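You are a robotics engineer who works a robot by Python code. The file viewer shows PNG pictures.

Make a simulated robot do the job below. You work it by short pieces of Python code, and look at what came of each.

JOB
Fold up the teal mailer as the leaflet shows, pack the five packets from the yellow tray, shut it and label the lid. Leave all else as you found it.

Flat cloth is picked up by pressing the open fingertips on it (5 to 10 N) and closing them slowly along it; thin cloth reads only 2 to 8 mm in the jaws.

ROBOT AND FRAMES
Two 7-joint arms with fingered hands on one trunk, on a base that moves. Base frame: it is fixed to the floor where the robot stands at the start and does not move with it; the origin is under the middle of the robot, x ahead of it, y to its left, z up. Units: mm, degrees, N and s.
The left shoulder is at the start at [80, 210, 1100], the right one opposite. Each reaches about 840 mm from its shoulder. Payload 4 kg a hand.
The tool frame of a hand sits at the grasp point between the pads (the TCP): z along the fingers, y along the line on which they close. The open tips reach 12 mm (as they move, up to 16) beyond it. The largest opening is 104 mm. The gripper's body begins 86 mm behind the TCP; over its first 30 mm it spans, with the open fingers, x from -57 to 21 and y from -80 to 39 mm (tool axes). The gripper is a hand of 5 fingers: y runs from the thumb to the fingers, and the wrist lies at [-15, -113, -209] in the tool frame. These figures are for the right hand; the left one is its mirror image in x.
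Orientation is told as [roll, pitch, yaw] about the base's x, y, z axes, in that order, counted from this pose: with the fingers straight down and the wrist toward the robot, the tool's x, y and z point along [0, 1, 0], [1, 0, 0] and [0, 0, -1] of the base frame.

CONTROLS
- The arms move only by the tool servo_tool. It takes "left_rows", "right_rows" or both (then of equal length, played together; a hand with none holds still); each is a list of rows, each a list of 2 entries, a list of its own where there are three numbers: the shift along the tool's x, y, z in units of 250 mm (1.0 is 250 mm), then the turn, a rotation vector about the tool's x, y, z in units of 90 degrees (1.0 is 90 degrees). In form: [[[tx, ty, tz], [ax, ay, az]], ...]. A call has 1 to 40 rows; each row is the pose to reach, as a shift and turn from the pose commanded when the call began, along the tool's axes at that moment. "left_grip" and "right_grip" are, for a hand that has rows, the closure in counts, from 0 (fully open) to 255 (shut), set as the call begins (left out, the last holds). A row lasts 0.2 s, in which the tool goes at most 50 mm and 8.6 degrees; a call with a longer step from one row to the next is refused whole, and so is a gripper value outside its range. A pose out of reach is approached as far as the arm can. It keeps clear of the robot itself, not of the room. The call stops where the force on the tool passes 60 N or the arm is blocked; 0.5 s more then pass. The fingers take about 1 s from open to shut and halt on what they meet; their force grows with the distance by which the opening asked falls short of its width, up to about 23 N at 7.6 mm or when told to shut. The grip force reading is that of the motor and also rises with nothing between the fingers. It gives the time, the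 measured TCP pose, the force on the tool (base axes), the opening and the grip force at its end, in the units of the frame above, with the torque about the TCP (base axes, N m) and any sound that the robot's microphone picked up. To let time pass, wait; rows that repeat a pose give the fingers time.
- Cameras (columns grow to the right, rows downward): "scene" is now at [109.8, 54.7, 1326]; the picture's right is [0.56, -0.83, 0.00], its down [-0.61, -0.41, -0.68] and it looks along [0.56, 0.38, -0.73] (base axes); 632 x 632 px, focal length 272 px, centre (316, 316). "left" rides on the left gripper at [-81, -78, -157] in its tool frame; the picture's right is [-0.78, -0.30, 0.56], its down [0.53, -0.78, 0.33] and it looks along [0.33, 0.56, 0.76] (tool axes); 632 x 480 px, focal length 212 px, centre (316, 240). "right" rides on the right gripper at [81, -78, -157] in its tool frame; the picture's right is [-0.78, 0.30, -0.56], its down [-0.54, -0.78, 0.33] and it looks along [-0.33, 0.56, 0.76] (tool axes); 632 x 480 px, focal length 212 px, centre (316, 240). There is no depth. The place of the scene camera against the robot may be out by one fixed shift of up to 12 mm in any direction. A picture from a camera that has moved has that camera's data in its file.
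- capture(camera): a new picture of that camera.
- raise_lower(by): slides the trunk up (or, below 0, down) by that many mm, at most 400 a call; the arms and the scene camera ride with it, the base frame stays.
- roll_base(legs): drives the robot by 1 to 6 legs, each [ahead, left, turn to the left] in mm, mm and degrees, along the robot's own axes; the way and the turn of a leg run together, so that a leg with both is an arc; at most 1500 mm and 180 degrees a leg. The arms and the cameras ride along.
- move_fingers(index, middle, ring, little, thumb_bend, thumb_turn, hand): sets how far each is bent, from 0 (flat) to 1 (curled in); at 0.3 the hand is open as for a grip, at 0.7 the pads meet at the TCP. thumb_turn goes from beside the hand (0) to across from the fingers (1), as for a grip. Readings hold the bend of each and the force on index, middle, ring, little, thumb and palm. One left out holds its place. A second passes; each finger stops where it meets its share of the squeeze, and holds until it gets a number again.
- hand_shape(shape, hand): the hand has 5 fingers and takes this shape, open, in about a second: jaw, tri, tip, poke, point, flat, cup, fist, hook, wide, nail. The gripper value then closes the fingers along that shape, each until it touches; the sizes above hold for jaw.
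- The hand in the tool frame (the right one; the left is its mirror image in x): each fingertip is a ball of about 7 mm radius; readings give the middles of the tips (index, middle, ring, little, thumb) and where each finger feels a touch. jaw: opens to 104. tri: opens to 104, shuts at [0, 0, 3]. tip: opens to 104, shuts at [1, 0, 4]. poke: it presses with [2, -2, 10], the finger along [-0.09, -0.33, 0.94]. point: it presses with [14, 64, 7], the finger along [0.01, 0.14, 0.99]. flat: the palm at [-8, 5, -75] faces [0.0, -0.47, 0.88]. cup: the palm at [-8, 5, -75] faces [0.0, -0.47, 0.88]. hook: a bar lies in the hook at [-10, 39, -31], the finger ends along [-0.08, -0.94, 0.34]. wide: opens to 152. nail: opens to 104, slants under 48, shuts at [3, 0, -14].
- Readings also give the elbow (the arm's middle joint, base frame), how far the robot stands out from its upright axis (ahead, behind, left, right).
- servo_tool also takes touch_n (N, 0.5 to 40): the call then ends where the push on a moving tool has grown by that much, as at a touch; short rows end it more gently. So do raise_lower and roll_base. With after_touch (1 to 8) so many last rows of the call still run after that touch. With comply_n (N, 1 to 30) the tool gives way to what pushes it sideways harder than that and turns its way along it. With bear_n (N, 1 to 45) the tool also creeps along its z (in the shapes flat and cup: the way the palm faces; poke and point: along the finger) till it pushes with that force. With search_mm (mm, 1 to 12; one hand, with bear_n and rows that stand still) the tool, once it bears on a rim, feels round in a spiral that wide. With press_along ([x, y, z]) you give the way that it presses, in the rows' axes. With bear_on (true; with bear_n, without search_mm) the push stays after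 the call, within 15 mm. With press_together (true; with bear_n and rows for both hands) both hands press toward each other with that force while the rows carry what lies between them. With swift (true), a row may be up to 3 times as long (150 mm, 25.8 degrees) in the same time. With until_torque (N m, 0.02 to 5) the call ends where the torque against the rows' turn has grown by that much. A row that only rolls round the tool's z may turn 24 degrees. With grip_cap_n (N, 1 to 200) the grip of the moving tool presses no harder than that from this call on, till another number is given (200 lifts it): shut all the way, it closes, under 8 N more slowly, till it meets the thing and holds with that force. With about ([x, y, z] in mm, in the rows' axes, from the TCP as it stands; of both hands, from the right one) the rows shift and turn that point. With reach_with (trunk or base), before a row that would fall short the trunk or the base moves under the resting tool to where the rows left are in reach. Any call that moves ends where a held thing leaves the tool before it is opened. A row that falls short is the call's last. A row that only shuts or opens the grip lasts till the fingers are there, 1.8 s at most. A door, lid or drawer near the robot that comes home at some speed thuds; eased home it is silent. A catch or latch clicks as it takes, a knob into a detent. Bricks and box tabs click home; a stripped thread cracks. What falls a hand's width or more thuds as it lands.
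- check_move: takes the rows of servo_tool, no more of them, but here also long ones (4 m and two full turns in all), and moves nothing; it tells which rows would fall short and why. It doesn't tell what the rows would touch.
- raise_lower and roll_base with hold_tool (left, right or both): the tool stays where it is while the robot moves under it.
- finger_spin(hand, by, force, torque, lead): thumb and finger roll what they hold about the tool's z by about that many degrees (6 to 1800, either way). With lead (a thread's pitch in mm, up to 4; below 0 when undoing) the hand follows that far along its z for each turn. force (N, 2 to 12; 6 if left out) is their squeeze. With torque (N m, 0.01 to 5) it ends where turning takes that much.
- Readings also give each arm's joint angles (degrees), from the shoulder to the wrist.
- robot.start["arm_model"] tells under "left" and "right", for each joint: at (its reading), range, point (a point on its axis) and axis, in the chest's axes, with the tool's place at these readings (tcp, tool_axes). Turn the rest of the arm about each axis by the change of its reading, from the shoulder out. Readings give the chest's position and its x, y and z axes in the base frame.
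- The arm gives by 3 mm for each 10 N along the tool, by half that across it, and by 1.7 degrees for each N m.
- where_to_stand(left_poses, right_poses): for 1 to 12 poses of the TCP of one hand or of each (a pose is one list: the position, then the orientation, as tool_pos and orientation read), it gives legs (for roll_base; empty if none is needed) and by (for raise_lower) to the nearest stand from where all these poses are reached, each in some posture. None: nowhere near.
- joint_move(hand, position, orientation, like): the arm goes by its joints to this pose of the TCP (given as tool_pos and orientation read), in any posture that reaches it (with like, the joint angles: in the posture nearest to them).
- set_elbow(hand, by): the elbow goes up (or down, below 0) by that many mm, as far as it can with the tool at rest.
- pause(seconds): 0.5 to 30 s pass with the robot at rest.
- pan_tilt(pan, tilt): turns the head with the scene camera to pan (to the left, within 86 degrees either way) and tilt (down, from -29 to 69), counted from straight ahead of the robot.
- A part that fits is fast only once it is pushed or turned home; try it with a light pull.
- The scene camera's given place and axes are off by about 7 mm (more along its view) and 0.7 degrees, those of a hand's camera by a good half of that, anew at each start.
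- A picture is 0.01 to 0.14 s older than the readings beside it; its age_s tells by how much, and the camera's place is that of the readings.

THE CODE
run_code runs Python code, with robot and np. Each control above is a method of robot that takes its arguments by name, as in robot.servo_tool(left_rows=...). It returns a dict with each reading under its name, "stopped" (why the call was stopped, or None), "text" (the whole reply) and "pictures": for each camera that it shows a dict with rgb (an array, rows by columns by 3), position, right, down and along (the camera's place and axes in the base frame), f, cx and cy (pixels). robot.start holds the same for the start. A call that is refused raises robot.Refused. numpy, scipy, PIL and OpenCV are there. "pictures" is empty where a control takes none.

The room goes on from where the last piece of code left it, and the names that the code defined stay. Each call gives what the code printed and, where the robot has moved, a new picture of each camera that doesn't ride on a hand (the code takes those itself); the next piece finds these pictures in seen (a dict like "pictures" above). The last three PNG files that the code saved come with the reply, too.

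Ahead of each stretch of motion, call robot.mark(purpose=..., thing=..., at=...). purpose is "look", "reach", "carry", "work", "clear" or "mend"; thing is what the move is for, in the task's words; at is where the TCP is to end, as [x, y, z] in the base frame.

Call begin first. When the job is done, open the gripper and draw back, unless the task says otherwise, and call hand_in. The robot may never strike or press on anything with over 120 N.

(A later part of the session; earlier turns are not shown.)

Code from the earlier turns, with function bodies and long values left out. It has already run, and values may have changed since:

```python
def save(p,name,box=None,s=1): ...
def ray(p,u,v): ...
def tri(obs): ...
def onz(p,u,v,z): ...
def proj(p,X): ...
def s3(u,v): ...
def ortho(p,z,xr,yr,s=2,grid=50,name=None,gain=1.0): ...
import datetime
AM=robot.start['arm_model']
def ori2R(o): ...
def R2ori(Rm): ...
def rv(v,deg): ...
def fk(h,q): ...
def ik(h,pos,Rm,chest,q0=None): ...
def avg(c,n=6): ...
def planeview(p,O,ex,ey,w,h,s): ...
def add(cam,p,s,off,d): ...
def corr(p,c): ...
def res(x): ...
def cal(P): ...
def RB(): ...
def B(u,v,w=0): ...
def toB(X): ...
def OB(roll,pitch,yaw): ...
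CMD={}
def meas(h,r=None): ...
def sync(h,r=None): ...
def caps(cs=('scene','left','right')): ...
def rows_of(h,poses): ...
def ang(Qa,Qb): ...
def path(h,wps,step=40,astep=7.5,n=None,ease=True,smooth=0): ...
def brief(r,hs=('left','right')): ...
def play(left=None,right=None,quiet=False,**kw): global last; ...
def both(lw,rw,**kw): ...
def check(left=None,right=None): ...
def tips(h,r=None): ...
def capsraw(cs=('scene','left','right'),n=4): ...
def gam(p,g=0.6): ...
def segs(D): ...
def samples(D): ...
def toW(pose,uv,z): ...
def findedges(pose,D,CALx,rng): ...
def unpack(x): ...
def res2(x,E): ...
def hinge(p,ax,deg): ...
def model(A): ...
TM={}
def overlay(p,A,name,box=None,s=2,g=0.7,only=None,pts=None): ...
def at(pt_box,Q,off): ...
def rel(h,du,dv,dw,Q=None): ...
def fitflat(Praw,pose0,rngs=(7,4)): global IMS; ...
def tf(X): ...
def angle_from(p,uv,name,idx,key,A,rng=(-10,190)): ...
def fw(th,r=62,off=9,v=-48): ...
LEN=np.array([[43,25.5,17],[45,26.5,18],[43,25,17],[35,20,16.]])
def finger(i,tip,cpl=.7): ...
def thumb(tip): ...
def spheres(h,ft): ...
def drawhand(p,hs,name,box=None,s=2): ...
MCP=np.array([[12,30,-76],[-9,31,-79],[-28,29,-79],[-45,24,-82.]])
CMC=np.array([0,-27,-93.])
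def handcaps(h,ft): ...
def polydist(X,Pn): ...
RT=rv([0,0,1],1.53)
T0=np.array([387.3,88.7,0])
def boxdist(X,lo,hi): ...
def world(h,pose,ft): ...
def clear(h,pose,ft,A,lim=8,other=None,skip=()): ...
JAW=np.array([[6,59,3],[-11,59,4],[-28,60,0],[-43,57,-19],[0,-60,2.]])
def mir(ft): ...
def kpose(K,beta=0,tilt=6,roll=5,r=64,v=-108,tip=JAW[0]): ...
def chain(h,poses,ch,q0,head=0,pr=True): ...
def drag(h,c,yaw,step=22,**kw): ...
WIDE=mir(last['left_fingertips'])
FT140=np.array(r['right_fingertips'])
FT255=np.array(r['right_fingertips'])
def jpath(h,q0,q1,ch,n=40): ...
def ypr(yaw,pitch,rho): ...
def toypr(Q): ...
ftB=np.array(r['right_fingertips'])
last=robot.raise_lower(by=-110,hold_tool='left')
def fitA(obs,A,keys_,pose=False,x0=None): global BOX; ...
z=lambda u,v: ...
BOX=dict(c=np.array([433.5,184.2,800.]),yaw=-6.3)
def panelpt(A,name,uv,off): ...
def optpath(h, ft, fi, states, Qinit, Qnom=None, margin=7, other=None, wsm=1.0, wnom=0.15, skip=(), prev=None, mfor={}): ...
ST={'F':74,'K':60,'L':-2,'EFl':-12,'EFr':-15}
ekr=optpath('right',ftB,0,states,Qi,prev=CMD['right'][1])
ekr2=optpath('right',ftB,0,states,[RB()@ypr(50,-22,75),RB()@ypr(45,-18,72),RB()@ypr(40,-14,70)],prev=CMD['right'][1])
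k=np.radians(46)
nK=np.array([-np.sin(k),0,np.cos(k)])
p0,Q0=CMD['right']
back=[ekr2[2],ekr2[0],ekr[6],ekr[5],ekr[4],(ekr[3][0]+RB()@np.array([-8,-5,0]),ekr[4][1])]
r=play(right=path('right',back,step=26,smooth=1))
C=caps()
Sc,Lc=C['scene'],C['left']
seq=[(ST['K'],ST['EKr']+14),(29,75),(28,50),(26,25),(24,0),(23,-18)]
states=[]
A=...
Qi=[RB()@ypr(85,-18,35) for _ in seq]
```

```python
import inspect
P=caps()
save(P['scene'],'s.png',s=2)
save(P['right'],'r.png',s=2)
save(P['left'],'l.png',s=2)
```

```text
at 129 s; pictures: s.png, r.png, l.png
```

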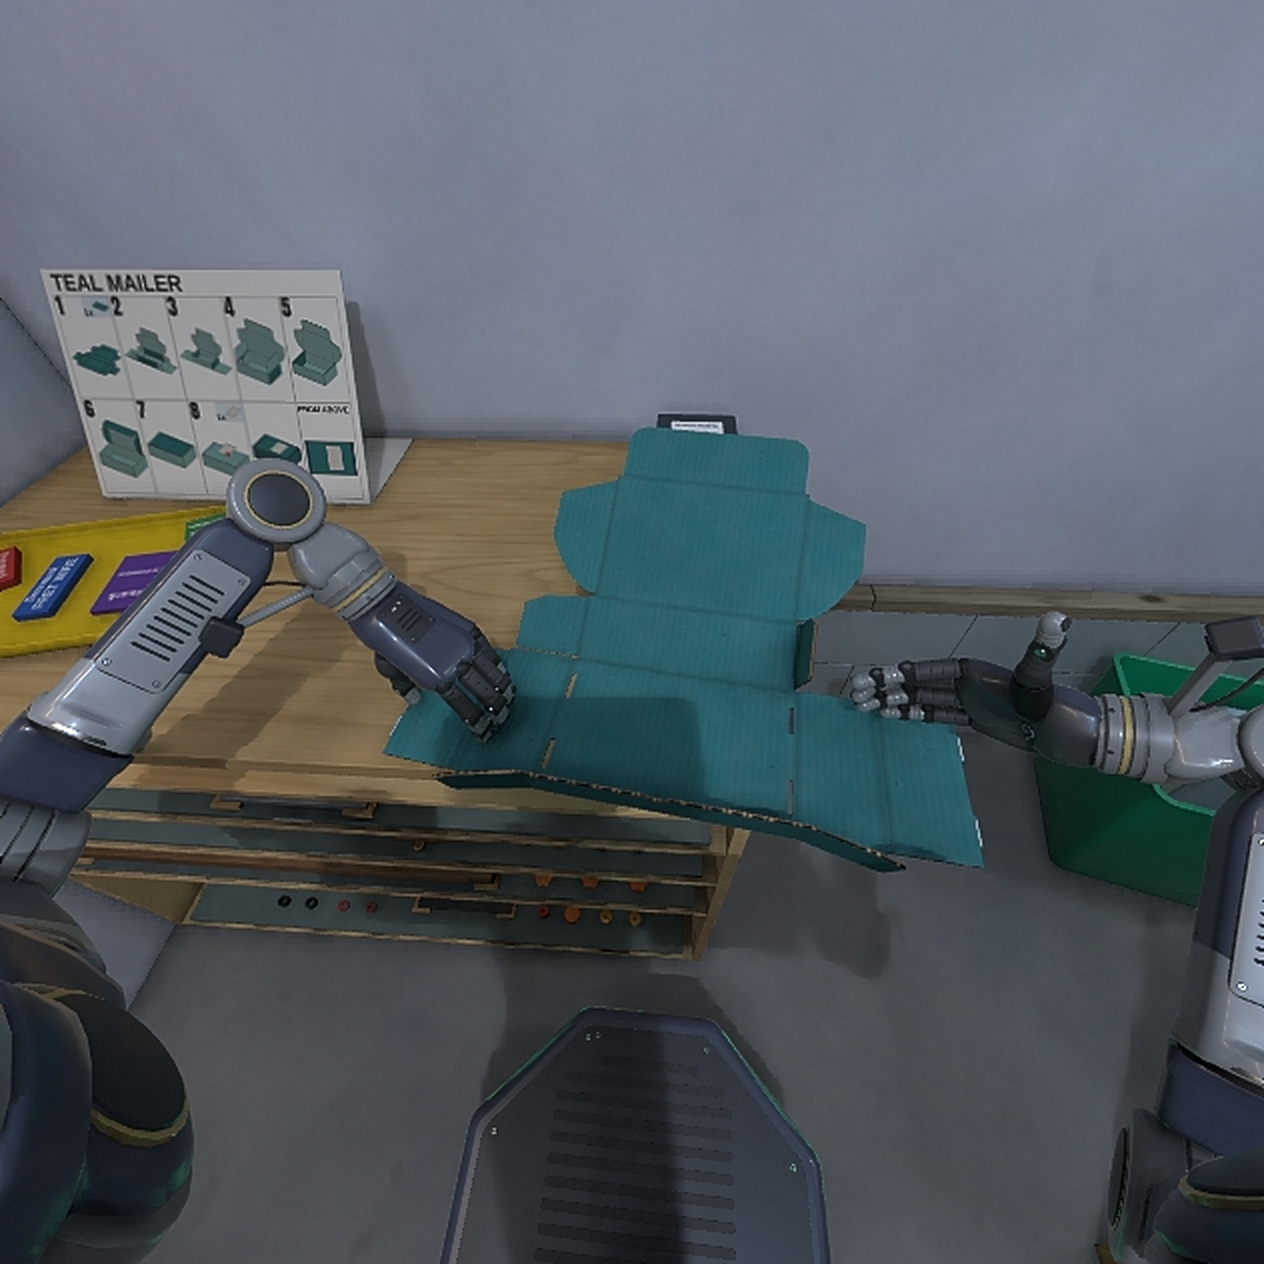

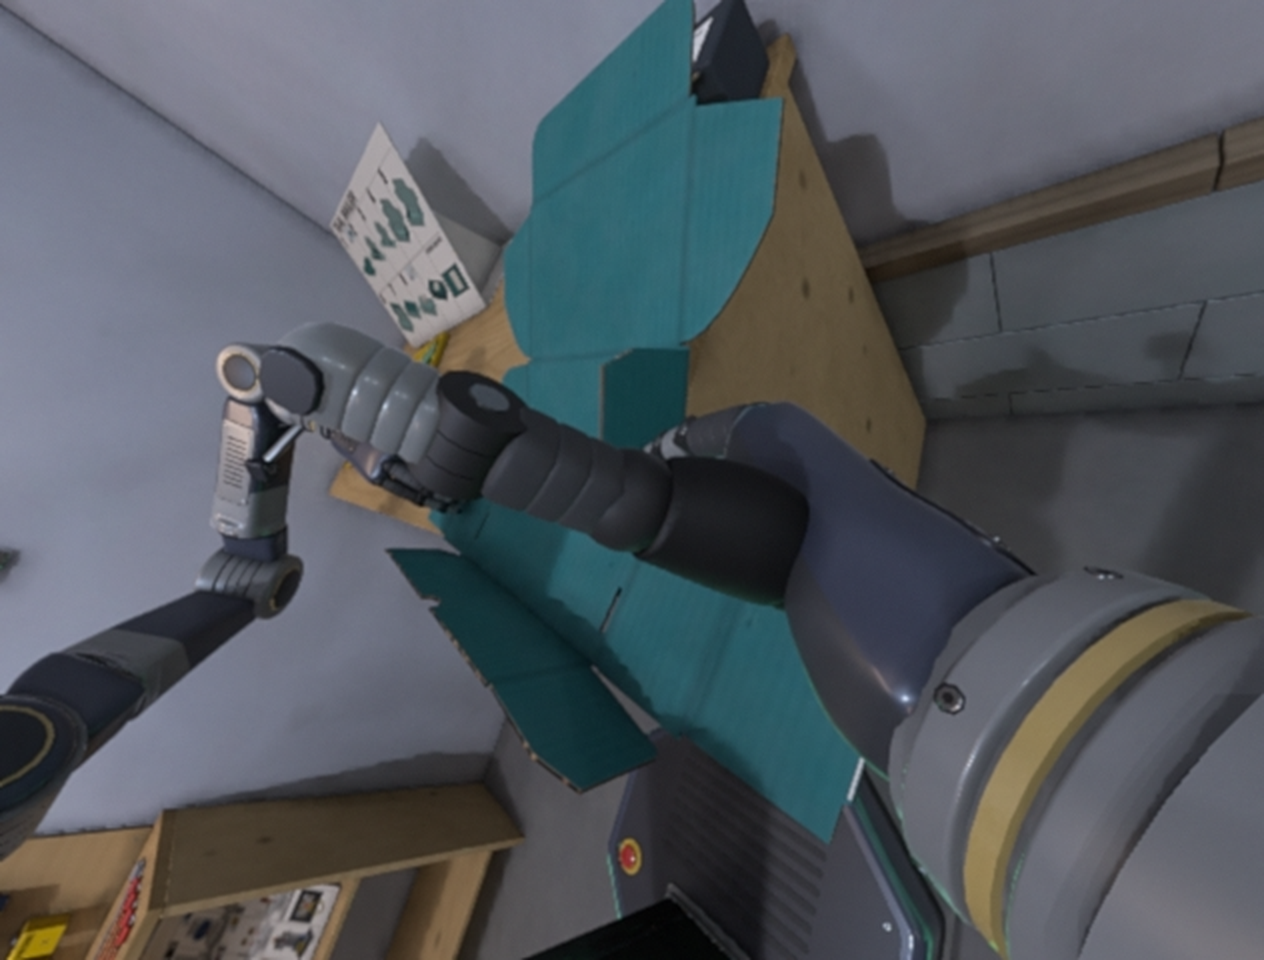

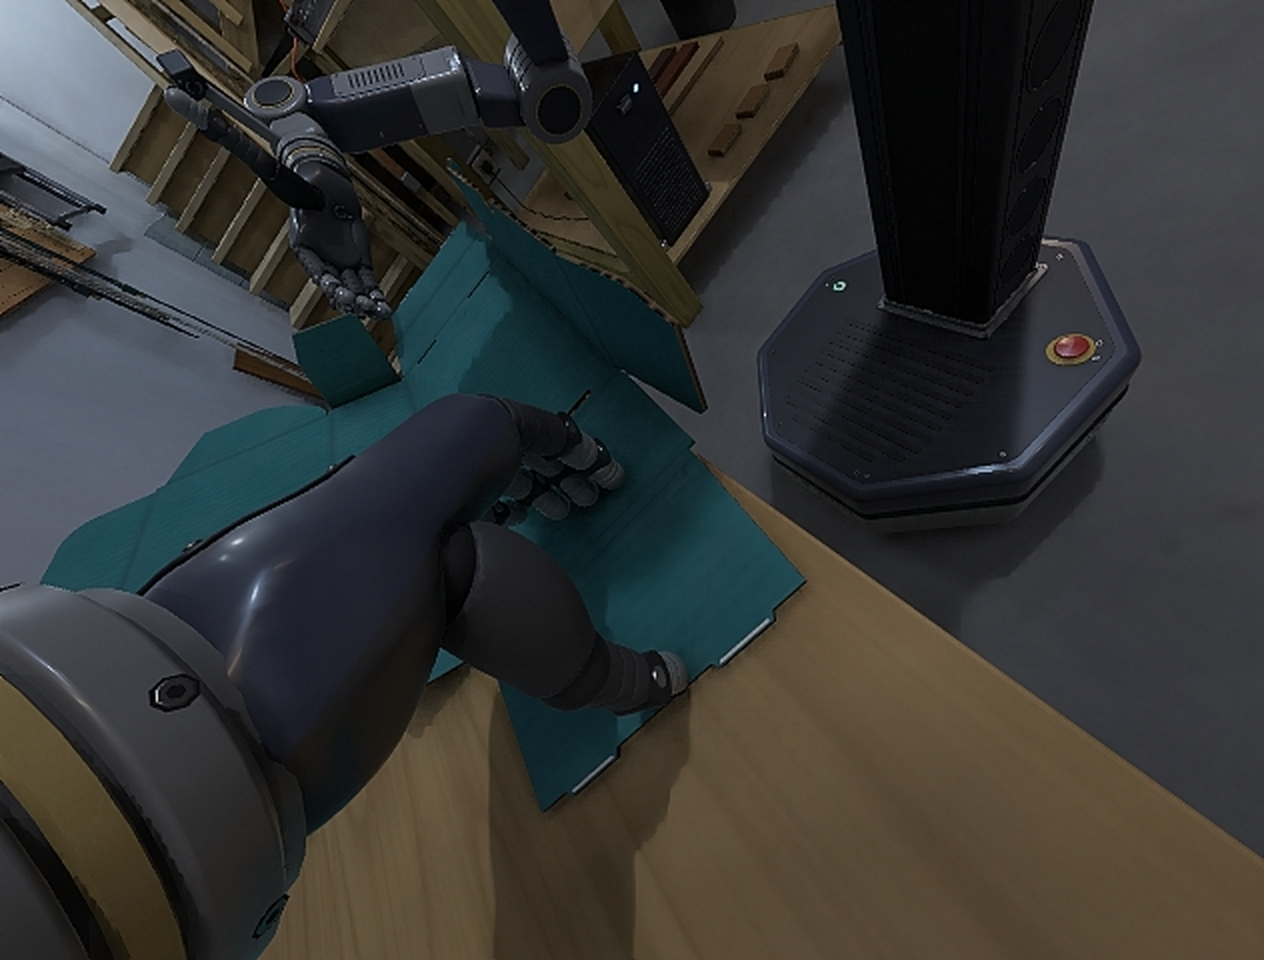

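```python
for nm in ['un','ekr','ekr2','efr']:
    print(nm)
    for p,Q in globals()[nm]: print('  ',toB(p),toypr(RB().T@Q), 'idx',toB(p+Q@ftB[0]),'mid',toB(p+Q@ftB[1]))
print(ftB)
print(JAW,WIDE,FT140,FT255)
print(toB(CMD['right'][0]),toypr(RB().T@CMD['right'][1]))
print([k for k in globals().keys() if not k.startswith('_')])
```

```text
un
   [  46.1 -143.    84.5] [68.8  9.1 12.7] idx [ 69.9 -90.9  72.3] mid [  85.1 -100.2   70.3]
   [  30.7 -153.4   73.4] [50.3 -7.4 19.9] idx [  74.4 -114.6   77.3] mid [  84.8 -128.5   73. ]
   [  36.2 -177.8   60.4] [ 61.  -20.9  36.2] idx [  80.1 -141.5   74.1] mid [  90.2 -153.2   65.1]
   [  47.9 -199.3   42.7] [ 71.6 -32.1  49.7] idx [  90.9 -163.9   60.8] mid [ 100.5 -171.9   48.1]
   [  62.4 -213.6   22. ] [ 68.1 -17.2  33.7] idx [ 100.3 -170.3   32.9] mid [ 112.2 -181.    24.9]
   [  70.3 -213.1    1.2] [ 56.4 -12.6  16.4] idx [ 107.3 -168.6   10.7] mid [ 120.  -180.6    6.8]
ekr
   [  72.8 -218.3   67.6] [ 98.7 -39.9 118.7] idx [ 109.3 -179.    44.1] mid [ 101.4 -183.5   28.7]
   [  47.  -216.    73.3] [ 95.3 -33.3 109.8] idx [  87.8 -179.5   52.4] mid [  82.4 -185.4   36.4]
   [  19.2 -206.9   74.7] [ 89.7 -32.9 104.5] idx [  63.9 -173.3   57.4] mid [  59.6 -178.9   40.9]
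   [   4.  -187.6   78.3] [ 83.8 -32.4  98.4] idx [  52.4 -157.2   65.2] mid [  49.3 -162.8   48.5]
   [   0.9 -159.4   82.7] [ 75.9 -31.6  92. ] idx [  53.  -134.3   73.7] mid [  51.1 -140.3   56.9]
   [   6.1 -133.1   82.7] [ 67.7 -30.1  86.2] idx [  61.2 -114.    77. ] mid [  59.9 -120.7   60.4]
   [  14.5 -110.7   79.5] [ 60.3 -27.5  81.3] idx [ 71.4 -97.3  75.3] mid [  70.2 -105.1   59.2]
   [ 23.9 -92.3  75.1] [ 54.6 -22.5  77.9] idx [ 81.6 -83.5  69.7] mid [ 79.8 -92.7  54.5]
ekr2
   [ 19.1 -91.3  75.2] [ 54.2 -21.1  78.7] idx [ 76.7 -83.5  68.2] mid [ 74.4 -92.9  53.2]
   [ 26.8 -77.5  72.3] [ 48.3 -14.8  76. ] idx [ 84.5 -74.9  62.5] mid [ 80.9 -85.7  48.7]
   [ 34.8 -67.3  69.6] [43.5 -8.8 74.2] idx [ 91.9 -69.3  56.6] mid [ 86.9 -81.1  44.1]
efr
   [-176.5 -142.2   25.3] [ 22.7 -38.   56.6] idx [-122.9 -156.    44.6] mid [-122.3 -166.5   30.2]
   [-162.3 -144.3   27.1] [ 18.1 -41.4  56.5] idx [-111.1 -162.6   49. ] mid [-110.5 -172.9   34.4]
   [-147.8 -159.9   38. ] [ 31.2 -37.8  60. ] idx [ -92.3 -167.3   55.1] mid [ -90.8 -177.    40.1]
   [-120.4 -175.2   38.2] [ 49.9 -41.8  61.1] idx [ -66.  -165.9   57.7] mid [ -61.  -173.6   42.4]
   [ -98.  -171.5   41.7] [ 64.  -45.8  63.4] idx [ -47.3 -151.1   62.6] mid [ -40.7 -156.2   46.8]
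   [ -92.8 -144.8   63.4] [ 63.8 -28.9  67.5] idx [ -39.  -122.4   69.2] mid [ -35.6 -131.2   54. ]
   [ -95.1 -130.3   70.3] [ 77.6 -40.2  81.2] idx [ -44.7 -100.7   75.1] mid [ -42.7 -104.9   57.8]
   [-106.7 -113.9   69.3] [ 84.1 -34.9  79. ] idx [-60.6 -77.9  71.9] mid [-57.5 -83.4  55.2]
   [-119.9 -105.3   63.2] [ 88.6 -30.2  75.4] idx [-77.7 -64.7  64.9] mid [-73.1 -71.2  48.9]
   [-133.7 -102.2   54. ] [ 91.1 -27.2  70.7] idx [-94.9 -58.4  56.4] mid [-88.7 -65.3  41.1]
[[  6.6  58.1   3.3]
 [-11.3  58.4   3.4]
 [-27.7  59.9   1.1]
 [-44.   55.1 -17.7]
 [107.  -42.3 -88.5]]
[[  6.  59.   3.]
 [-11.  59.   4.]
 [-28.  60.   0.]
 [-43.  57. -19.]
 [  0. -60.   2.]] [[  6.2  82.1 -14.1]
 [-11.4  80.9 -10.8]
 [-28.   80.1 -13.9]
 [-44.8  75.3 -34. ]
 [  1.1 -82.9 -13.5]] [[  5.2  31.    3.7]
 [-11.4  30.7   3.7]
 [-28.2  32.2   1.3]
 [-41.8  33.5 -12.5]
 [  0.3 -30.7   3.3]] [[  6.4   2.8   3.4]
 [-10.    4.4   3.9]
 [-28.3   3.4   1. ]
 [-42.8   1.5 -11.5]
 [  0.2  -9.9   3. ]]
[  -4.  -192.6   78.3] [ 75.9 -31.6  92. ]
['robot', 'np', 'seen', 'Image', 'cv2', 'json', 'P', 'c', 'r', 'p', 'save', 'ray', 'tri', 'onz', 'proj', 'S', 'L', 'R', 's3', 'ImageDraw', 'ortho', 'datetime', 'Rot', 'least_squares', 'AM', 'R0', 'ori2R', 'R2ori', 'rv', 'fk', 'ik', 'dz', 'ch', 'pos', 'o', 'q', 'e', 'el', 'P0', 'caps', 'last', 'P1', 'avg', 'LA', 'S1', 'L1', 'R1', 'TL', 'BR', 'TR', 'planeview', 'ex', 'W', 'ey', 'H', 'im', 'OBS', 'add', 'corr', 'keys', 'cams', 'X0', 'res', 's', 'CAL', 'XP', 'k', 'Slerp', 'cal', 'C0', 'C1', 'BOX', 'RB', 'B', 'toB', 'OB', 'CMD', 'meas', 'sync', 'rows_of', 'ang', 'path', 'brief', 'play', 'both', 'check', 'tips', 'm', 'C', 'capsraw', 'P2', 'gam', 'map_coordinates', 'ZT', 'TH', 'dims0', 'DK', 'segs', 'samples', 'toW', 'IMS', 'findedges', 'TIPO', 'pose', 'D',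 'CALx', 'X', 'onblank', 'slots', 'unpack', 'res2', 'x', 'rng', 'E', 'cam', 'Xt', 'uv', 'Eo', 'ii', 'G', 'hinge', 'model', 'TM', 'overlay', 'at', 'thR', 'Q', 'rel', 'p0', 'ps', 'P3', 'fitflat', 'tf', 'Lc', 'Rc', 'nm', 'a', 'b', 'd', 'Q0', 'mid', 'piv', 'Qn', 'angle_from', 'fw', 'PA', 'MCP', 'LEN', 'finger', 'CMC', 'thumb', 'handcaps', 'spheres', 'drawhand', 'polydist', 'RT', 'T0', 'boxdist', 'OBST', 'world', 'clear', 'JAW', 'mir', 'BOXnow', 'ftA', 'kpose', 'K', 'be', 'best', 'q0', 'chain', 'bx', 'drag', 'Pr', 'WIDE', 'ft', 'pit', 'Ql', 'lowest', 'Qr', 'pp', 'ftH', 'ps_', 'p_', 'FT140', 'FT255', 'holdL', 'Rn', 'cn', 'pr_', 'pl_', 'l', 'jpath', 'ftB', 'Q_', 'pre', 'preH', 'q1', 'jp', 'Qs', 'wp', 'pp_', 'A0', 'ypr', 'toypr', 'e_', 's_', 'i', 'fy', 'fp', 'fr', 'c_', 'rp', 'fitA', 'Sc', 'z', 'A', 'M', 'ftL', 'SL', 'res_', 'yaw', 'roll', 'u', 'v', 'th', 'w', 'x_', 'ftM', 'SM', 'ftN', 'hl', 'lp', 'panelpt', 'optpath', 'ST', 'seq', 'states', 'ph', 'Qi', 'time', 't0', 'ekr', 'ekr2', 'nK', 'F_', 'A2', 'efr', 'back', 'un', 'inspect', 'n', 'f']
at 129 s; pictures: none, as the robot has not moved
```

```python
print(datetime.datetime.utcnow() if hasattr(datetime,'datetime') else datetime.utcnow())
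print(MCP,LEN,CMC,AM['right']['range'],AM['left']['range'],AM['right']['point'][0],AM['right']['point'][1])
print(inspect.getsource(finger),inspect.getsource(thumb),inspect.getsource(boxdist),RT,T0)
BOX0=dict(BOX);BOXN=dict(c=np.array([467.,294,800]),yaw=15.5)
def toT(X): return (np.asarray(X,float)-T0)@RT
keysP={'left':[],'right':[]}
BOX=dict(BOX0)
keysP['right']+=[at((-108,-172,38),RB()@ypr(5,-28,0),JAW[0]),at((-26,-129,45),RB()@ypr(5,-18,0),JAW[0]),at((-88,-72,48),RB()@ypr(8,-14,0),[0,0,0])]
keysP['left']+=[CMD['left']]
BOX=dict(BOXN)
for uv in[(-79,124),(-74,278),(-79,-124),(79,-124),(74,-278),(-74,-278)]: print(uv,toT(B(*uv)))
keysP['right']+=[at((-88,-72,48),RB()@ypr(8,-14,0),[0,0,0]),at((101,-121,86),RB()@rv([0,1,0],38)@ypr(90,-22,0),[-43,5,-75]),at((0,-121,69),RB()@ypr(90,-22,0),[-18,5,-75]),
  at((0,-268,-12),RB()@ypr(90,-50,0),JAW[1]),at((0,-132,140),RB()@ypr(90,-45,0),JAW[1]),at((0,-120,25),RB()@ypr(90,5,0),[-10,0,0])]
keysP['left']+=[at((-20,106,13),RB()@ypr(-90,0,0),[0,0,0]),at((-108,172,40),RB()@ypr(-10,-25,0),mir(JAW)[0]),at((95,176,45),RB()@ypr(-70,0,0),mir(JAW)[0]),at((52,70,45),RB()@ypr(-10,-15,0),mir(JAW)[0]),
  at((-58,268,-12),RB()@ypr(-65,-50,0),mir(JAW)[1]),at((0,132,140),RB()@ypr(-90,-45,0),mir(JAW)[1]),at((0,120,25),RB()@ypr(-90,5,0),[10,0,0])]
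BOX=dict(BOX0)
for D in(500,560,620):
  for zc in(1060,1140,1220):
    hd=12;ch_=np.r_[BOXN['c'][:2]-D*np.array([np.cos(np.radians(15.5)),np.sin(np.radians(15.5))]),zc]
    s_=''
    for h in('right','left'):
        o=chain(h,keysP[h],ch_,last[h+'_joint angles'],head=hd,pr=False);rg=np.array(AM[h]['range'])
        s_+=' | '+' '.join('%d%s'%(min((q-rg[:,0]).min(),(rg[:,1]-q).min()),'!%d'%e if e>2 else '') for q,e,_ in o)
    print(D,zc,s_)
```

```text
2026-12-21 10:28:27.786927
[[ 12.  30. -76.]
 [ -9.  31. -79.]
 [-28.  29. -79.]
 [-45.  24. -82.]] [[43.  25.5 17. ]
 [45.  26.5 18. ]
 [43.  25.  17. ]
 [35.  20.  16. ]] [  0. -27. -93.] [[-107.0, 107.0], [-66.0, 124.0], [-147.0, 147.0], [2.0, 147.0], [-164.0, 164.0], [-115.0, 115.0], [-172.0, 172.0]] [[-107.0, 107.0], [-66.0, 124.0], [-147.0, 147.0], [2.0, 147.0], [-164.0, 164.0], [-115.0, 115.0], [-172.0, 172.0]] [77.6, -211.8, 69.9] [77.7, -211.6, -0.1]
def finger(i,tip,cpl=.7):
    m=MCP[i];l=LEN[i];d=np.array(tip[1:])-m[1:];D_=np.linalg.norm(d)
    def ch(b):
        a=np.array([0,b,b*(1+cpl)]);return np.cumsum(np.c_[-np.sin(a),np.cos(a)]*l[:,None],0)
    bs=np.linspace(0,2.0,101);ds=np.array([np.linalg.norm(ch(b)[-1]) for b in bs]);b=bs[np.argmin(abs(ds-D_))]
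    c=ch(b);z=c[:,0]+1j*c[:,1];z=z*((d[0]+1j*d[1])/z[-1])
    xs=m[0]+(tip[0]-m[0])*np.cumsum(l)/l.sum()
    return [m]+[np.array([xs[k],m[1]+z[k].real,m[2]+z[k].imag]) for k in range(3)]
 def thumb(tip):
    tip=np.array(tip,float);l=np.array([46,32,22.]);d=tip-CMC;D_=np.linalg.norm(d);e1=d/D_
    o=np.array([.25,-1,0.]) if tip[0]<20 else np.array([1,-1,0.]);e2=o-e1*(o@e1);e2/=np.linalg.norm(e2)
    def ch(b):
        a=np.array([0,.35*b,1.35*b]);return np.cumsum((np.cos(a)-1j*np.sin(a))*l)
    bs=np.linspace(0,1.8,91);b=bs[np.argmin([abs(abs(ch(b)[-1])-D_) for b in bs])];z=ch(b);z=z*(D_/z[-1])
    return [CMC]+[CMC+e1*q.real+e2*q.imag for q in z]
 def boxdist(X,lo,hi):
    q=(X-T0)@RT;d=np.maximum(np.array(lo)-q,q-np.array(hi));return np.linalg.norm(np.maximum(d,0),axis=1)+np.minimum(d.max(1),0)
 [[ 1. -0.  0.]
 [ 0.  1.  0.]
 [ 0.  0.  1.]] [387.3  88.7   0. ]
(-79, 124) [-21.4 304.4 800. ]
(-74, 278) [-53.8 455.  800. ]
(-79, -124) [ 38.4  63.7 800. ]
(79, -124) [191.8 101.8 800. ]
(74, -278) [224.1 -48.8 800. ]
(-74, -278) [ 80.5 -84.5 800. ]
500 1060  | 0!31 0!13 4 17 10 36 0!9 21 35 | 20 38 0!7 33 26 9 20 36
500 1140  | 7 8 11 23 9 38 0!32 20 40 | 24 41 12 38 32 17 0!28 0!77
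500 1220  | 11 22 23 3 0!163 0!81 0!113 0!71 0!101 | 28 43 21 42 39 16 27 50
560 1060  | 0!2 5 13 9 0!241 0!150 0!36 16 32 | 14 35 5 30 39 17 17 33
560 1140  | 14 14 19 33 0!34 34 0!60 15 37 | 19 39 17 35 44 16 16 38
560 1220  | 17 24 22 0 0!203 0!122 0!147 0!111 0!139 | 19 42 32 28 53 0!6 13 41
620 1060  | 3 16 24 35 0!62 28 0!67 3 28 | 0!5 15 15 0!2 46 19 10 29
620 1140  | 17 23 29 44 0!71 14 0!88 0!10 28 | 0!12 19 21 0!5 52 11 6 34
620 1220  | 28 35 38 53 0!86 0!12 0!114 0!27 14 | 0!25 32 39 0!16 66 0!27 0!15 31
at 129 s; pictures: none, as the robot has not moved
```

```python
def ikbest(h,pose,ch_,hd,q0s):
    Rh=rv([0,0,1],hd);rg=np.array(AM[h]['range']);best=None
    for q0 in q0s:
        q,e,el=ik(h,Rh.T@(pose[0]-ch_),Rh.T@pose[1],np.zeros(3),q0)
        m_=min((q-rg[:,0]).min(),(rg[:,1]-q).min()) if e<2 else -e
        if best is None or m_>best[0]: best=(m_,q,Rh@el+ch_)
    return best
Q0S={'right':[last['right_joint angles'],[30,50,-50,100,30,-60,0],[20,30,-20,110,0,-60,0],[60,60,-70,90,90,-90,60]],'left':[last['left_joint angles'],[30,50,-50,100,30,-60,0],[20,30,-20,110,0,-60,0]]}
for D,zc in((500,1100),(560,1060),(560,1140),(600,1100),(560,1220)):
    hd=12;ch_=np.r_[BOXN['c'][:2]-D*np.array([np.cos(np.radians(15.5)),np.sin(np.radians(15.5))]),zc]
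    print(D,zc)
    for h in('right','left'):
        o=[ikbest(h,p_,ch_,hd,Q0S[h]) for p_ in keysP[h]]
        print('  ',h,[int(x[0]) for x in o])
        if (D,zc)==(560,1140):
            for x in o: print('       ',np.round(x[1]),np.round(x[2]))
```

```text
500 1100
   right [6, 1, 7, 19, 10, 37, -19, 20, 37]
   left [23, 40, 5, 36, 29, 10, 20, 38]
560 1060
   right [-2, 5, 13, 28, -23, 33, -36, 16, 32]
   left [14, 35, 5, 30, 39, 17, 17, 33]
560 1140
   right [14, 14, 19, 33, -34, 34, -60, 15, 37]
        [-45. -52.  -7. 133. -72. -63.  87.] [ -84. -256.  969.]
        [  68.   51. -130.  132.  -18.  -92.   88.] [ 169. -256.  962.]
        [  62.   18. -109.  127.  -26.  -94.   53.] [  96. -134.  856.]
        [-35.  10.  10. 113. -13. -74.  11.] [ 68. -19. 841.]
        [   4.   74.  -42.    2.  101. -100.  -73.] [ 331.  -20. 1045.]
        [ 25.  53. -56.  48. 101. -80. -88.] [ 272. -116.  953.]
        [  32.   60.  -44.    2.  111. -105. -127.] [ 280. -145.  977.]
        [ 30.  59. -43.  35. 117. -99. -95.] [ 281. -135.  973.]
        [ 24.  69. -74.  57.  93. -78. -67.] [ 316. -123. 1028.]
   left [19, 39, 17, 35, 44, 16, 16, 38]
        [  22.   73.  -77.   35.  106.  -96. -110.] [ 187.  540. 1050.]
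        [ 39.  64. -75.  67.  94. -75. -66.] [ 114.  583. 1003.]
        [ 15. -30.   2. 129.  31. -44. -34.] [-188.  290.  890.]
        [ 36.  71. -62.  40.  91. -79. -71.] [ 134.  586. 1035.]
        [ -0.  16. -12. 103.  -2. -66.   6.] [ 21. 382. 847.]
        [  67.   37.  -45.   37.  110.  -99. -113.] [-20. 532. 892.]
        [ 44.  56. -49.  43. 120. -99. -93.] [ 84. 572. 962.]
        [ 37.  68. -77.  65.  94. -77. -64.] [ 126.  587. 1025.]
600 1100
   right [8, 16, 22, 37, -53, 30, -67, 10, 32]
   left [10, 35, 17, 17, 46, 18, 13, 33]
560 1220
   right [17, 27, 29, 42, -50, 30, -87, 11, 41]
   left [19, 42, 32, 28, 53, -6, 13, 41]
at 129 s; pictures: none, as the robot has not moved
```

```python
BOXN=dict(c=np.array([470.,294,800]),yaw=15.5);BOX=dict(BOXN)
def ftb(b,th=ftB[4]):
    t=(b-.3)/.2;f=JAW.copy();f[:4]=JAW[:4]+(FT140[:4]-JAW[:4])*t;f[4]=th;return f
def earpose(h,A,ear,Q,ft,s=52,r=40,fs=(0,1,2)):
    # nearest fingertip of fs on the ear's outer face at s from its crease
    sg=1 if ear[-1]=='l' else -1;su=-1 if ear[1]=='F' else 1
    c=panelpt(A,ear,(su*(79+r),sg*(121+s)),-8.2);n=RB()@TM[ear][:3,2]
    i=max(fs,key=lambda i:(Q@ft[i])@n)
    return at(c,Q,ft[i]),i
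FT0=JAW.copy();FT0[:,1]=FT255[:,1]
QLp=RB()@rv([1,0,0],-8)@ypr(0,-3,0);LP=at((-81,12,52),QLp,[0,0,0]);othL=('left',LP,mir(FT255))
A1=dict(ST,F=88)
ftE=ftb(.42)
efr=[]
for E,yw,pt,s in[(-32,15,-26,52),(-15,15,-26,52),(10,24,-26,52),(35,38,-26,52),(60,54,-26,52),(85,68,-26,50),(110,74,-24,50),(135,76,-22,52),(159,76,-20,54)]:
    A=dict(A1,EFr=E);p_,i=earpose('right',A,'EFr',RB()@ypr(yw,pt,0),ftB,s=s);efr.append(p_)
    print(E,i,toB(p_[0]),clear('right',p_,ftB,dict(A,EFr=max(E,-15)),lim=6,other=othL))
DP=np.array([0,.882,.471]);NP=np.array([0,-.471,.882]);PALM=np.array([-18,5,-75.])
def cagepose(K,roll,yw,pt=-21,off=0,d=5):
    A=dict(A1,K=K,EKr=88,EFr=81,L=-4*np.cos(np.radians(K)))
    Q=RB()@rv([0,1,0],roll)@ypr(yw,pt,0);c=panelpt(A,'EKr',(79+66.5,-(121+54)),0)
    return at(c,Q,PALM+[-25,0,0]+DP*(d+4)+NP*off),A
cg=[]
for K,ro,yw,off in[(30,42,72,22),(30,42,72,0),(45,33,74,0),(60,24,76,0),(72,15,78,0),(82,7,80,0),(90,0,80,0)]:
    p_,A=cagepose(K,ro,yw,off=off);cg.append(p_)
    print(K,toB(p_[0]),'tip',toB(p_[0]+p_[1]@ftB[1]),clear('right',p_,ftB,A,lim=8,other=othL))
BOX=dict(BOX0);LP0=at((-93,12,51),RB()@rv([1,0,0],-8)@ypr(0,-15,0),[0,0,0]);BOX=dict(BOXN)
kp={'right':[efr[0],efr[3],efr[5],efr[8],cg[0],cg[3],cg[6]],
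    'left':[LP0,LP,at((-108,172,40),RB()@ypr(-25,-25,0),mir(JAW)[0]),at((95,176,45),RB()@ypr(-70,0,0),mir(JAW)[0]),at((52,70,45),RB()@ypr(-10,-15,0),mir(JAW)[0]),
  at((-58,268,-12),RB()@ypr(-60,-48,0),mir(JAW)[1]),at((0,132,140),RB()@ypr(-80,-45,0),mir(JAW)[1]),at((0,120,25),RB()@ypr(-90,5,0),[10,0,0])]}
BOX=dict(BOX0)
for x,y,hd,zc in((18,194,0,1160),(18,194,15,1160),(-20,158,15,1160),(-20,158,15,1120),(-10,190,8,1160),(-45,150,15,1140)):
    print(x,y,hd,zc,[[int(ikbest(h,p_,np.array([x,y,zc]),hd,Q0S[h][:3])[0]) for p_ in kp[h]] for h in kp])
```

```text
-32 2 [-174.5 -148.1   14.5] []
-15 2 [-161.4 -156.4   15. ] [(0, 'f2.2', 'EFr'), (2, 'f3.2', 'EFr')]
10 2 [-140.3 -170.4   15.7] [(0, 'f2.2', 'EFr'), (4, 'f1.2', 'EFr')]
35 2 [-117.2 -179.9   16.5] [(0, 'f2.2', 'EFr'), (1, 'f1.2', 'EFr'), (2, 'f0.2', 'EFr')]
60 0 [ -65.7 -201.4   19.9] [(0, 'f0.2', 'EFr'), (1, 'f1.2', 'EFr')]
85 0 [ -45.3 -185.8   20.2] [(0, 'f0.2', 'EFr'), (5, 'f1.2', 'EFr')]
110 0 [ -39.3 -165.7   22.1] [(0, 'f0.2', 'EFr'), (5, 'f0.1', 'EFr')]
135 0 [ -44.8 -145.1   23.8] [(0, 'f0.2', 'EFr'), (2, 'f0.1', 'EFr')]
159 0 [ -60.5 -129.2   25.1] [(-1, 'f0.1', 'EFr'), (0, 'f0.2', 'EFr'), (1, 'f0.0', 'EFr')]
30 [ 50.2 -94.4  68.7] tip [ 82.9 -44.9  63.2] []
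30 [ 35.  -97.   53.1] tip [ 67.6 -47.4  47.5] [(-3, 'palm', 'EKr'), (2, 'f3.0', 'EKr')]
45 [ 17.8 -98.3  47.4] tip [ 49.4 -47.8  48. ] [(-3, 'palm', 'EKr'), (2, 'f3.0', 'EKr')]
60 [  1.6 -99.6  36.7] tip [ 31.1 -48.2  42.9] [(-4, 'palm', 'EKr'), (2, 'f3.0', 'EKr')]
72 [  -8.  -101.    22.8] tip [ 18.4 -48.8  34.1] [(-4, 'palm', 'EKr'), (2, 'f3.0', 'EKr')]
82 [ -13.5 -102.3    9.1] tip [  9.3 -49.4  24.2] [(-4, 'palm', 'EKr'), (2, 'f3.0', 'EKr')]
90 [ -15.  -102.3   -3.2] tip [  5.8 -49.4  14.6] [(-4, 'palm', 'EKr'), (1, 'palm', 'EFr'), (2, 'f3.0', 'EKr'), (5, 'f0.2', 'base'), (5, 'f1.2', 'base'), (7, 'f0.2', 'table'), (7, 'f1.2', 'table'), (8, 'f2.2', 'base')]
18 194 0 1160 [[18, 33, 40, 43, 12, 33, 43], [16, 18, 17, 30, 22, -5, 9, 35]]
18 194 15 1160 [[10, 28, 22, 26, 25, 35, 40], [24, 24, 17, 41, 31, 5, 28, 43]]
-20 158 15 1160 [[17, 31, 35, 41, 22, 35, 43], [25, 28, 22, 39, 38, 15, 27, 40]]
-20 158 15 1120 [[10, 25, 36, 42, 21, 34, 43], [21, 29, 15, 37, 34, 14, 27, 39]]
-10 190 8 1160 [[18, 34, 38, 42, 14, 33, 42], [23, 25, 18, 40, 31, 4, 25, 42]]
-45 150 15 1140 [[16, 31, 39, 43, 1, 33, 43], [26, 32, 21, 36, 41, 19, 27, 38]]
at 129 s; pictures: none, as the robot has not moved
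```

```python
robot.mark(purpose='reach',thing="teal mailer's front wall",at=[float(x) for x in LP0[0]])
r=robot.raise_lower(by=110);last=r;brief(r)
r=robot.roll_base(legs=[[-42,-31,15]]);last=r;brief(r);print(r['robot x, y, heading'],r['chest position'])
sync('left');sync('right')
P=caps()
overlay(P['scene'],ST,'s.png',box=(150,170,600,500),s=3)
overlay(P['left'],ST,'l.png',s=2)
overlay(P['right'],ST,'r.png',s=2)
```

```text
t 130.8 stopped: None
  left pos [434.7, 413.6, 909.3] box [-24.  228.1 109.3] ori [-0.3, 0.7, -110.0] F [0.3, 0.0, 0.2] gap 76.5 ff [0.1, 0.1, 0.0, 0.0, 0.0, 0.0]
  right pos [411.7, -5.3, 987.1] box [  -0.9 -190.7  187.1] ori [73.6, 14.5, 14.8] F [0.3, 1.0, 1.0] gap 154.3 ff [0.0, 0.1, 0.1, 0.1, 0.1, 0.0]
t 132.2 stopped: None
  left pos [325.0, 479.1, 908.7] box [-140.2  281.2  108.7] ori [-0.2, 0.6, -94.7] F [-1.0, 0.7, 0.9] gap 76.5 ff [0.0, 0.1, 0.0, 0.0, 0.1, 0.0]
  right pos [413.4, 70.3, 987.1] box [  -7.5 -115.4  187.1] ori [73.8, 14.6, 30.1] F [-0.7, 1.3, -0.3] gap 154.3 ff [0.0, 0.0, 0.0, 0.0, 0.0, 0.1]
[-16.6, 156.1, 15.2] [-13.5, 154.7, 1159.1]
at 132 s; pictures: scene, s.png, l.png, r.png
```

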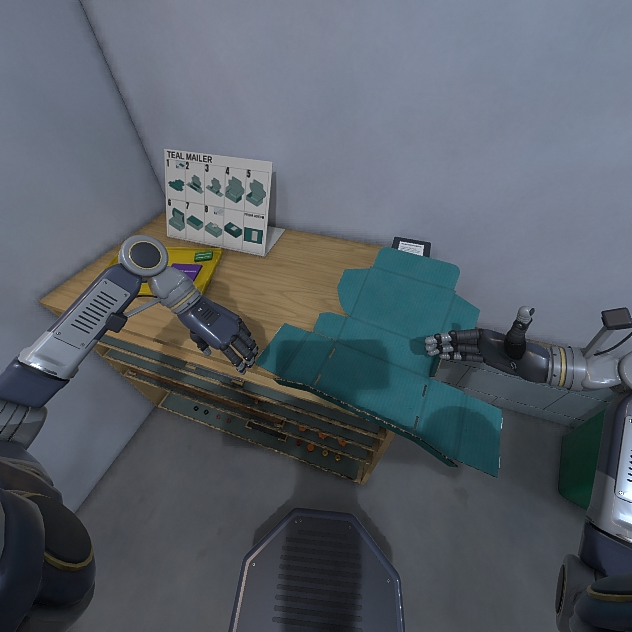

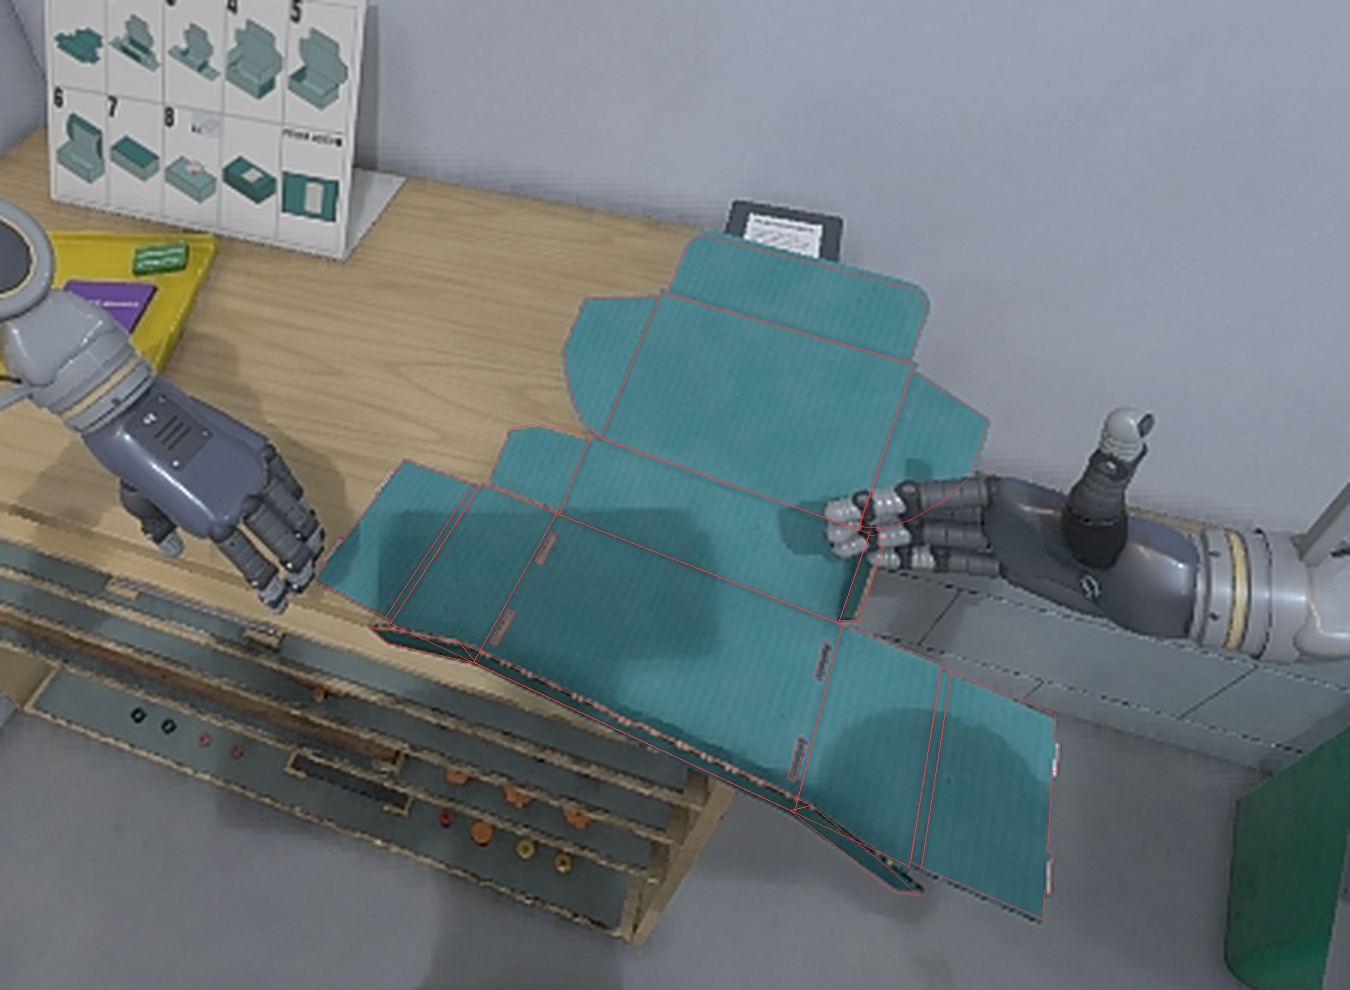

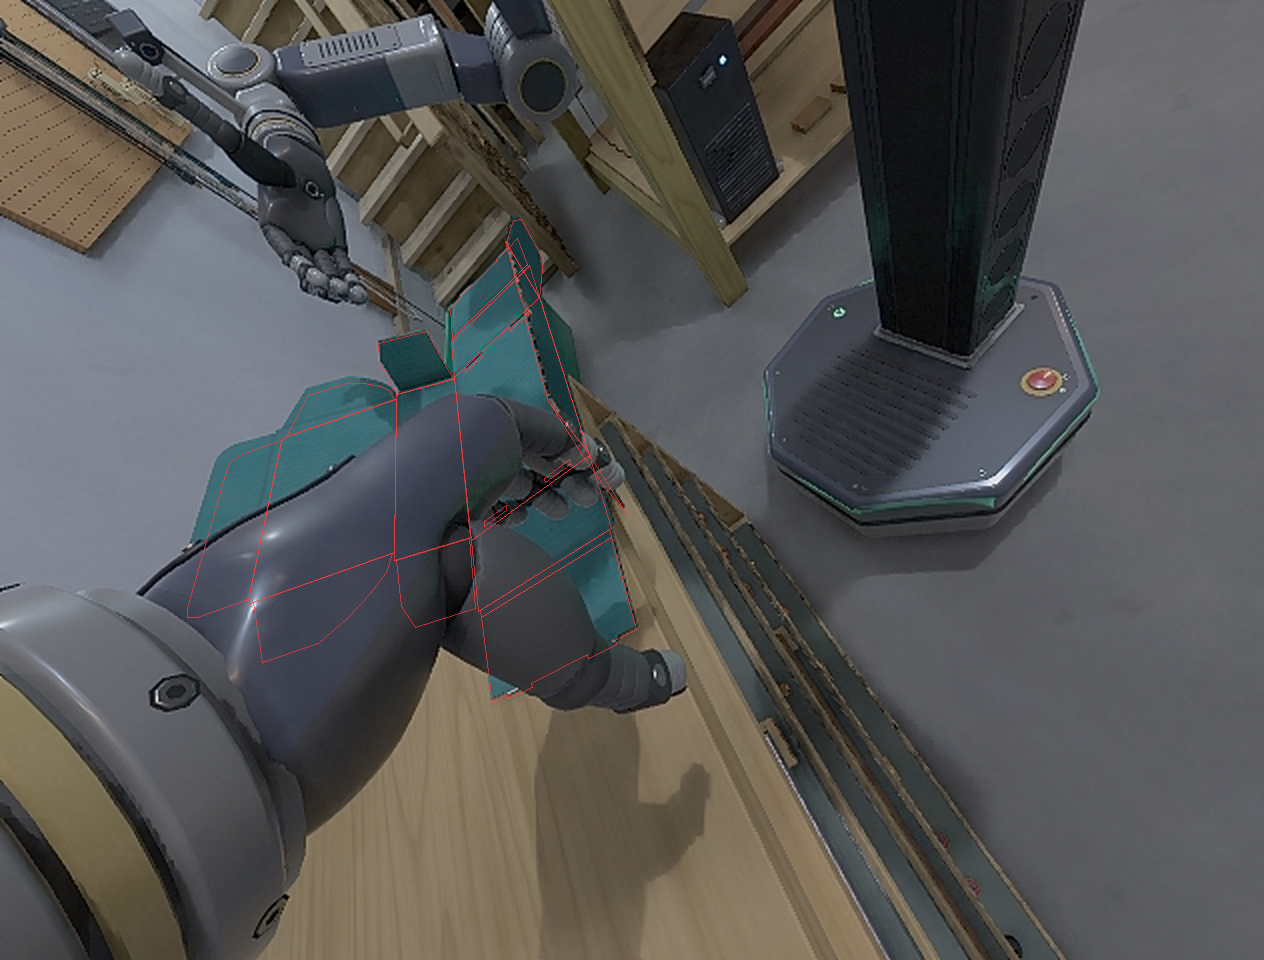

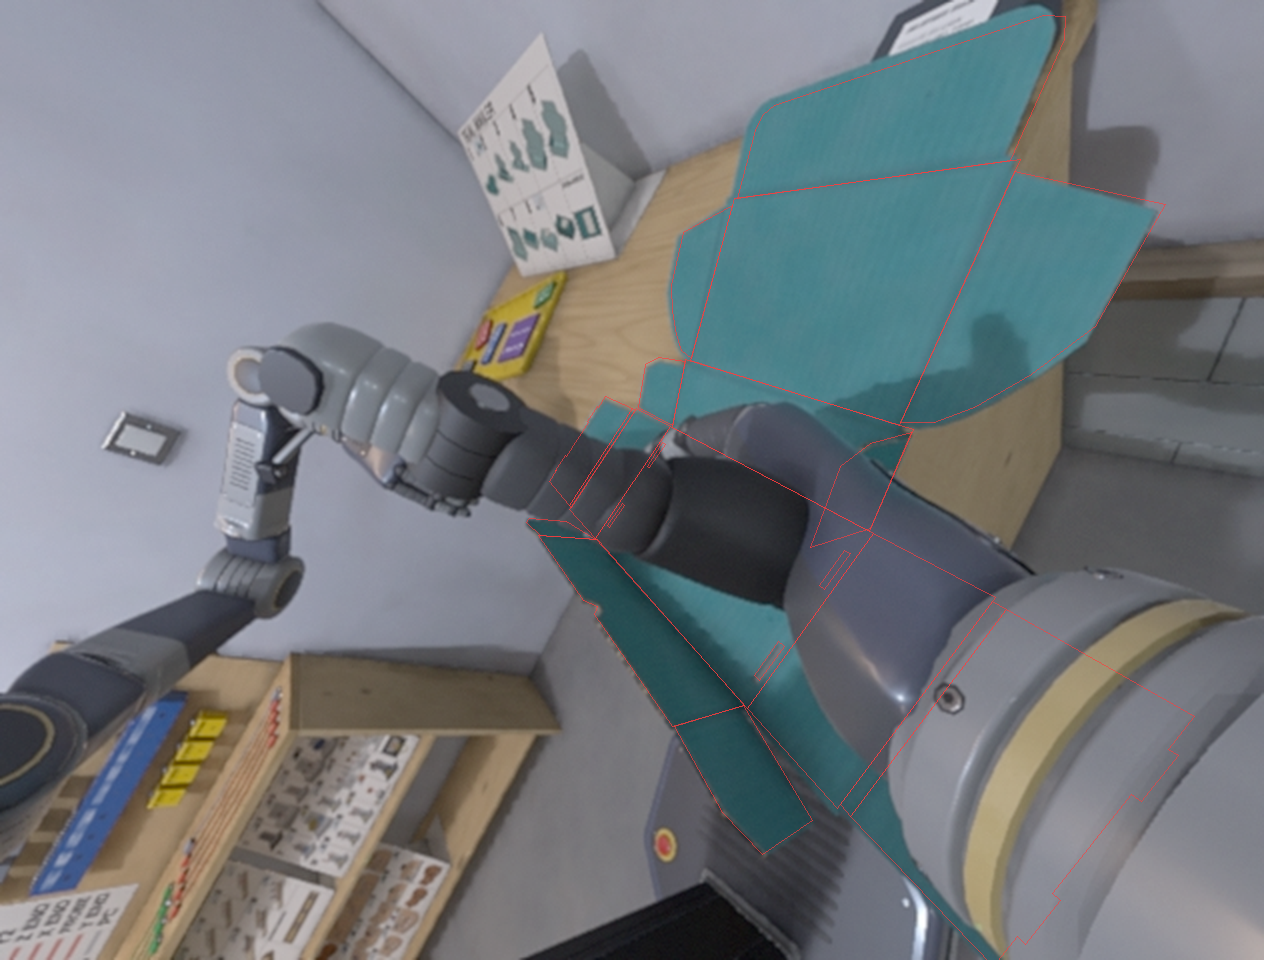

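```python
ftLw=np.array(last['left_fingertips'])
upL=(LP0[0]-LP0[1][:,2]*55,LP0[1])
hovR=(efr[0][0]+np.array([-5,-35,105.]),efr[0][1])
mv=both([upL,LP0],[hovR],smooth=1)
for l,r_ in zip(mv['left'],mv['right']): print(toB(l[0]),clear('left',l,ftLw,ST,lim=12,other=('right',r_,ftB)),clear('right',r_,ftB,ST,lim=12))
check(**mv)
```

```text
[-138.6  268.2  108.4] [] []
[-136.3  250.   108.1] [] []
[-133.6  229.2  107.7] [] []
[-131.   208.3  107.3] [] []
[-128.4  187.5  106.9] [] []
[-125.8  166.7  106.5] [] []
[-123.2  145.9  106.1] [] []
[-120.5  125.   105.7] [] []
[-117.9  104.2  105.3] [] []
[-115.3   83.4  104.9] [] []
[-112.7   62.6  104.4] [] []
[-110.    41.7  104. ] [] []
[-105.7   24.5   95.2] [] []
[-99.1  15.5  73.4] [(20, 'cam', 'other t.2')] []
[-93.  12.  51.] [(6, 'cam', 'other t.2')] []
right hand would fall short: row 12, 13, 14, 15 (row 12: the arm would meet the robot's body; short by 5.0 mm and 4.0 degrees; the last pose is in reach with the trunk moved by 50.0 mm; with reach_with the robot looks for a place from which the rows are in reach)
left fingertips at the last pose, as now bent (base frame): [[387.0, 196.0, 861.0], [388.0, 213.0, 859.0], [390.0, 230.0, 860.0], [389.0, 247.0, 872.0], [297.0, 209.0, 837.0]]
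right fingertips at the last pose, as now bent (base frame): [[377.0, 100.0, 943.0], [386.0, 86.0, 943.0], [394.0, 72.0, 946.0], [392.0, 52.0, 963.0], [213.0, 121.0, 980.0]]
at 132 s; pictures: scene
```

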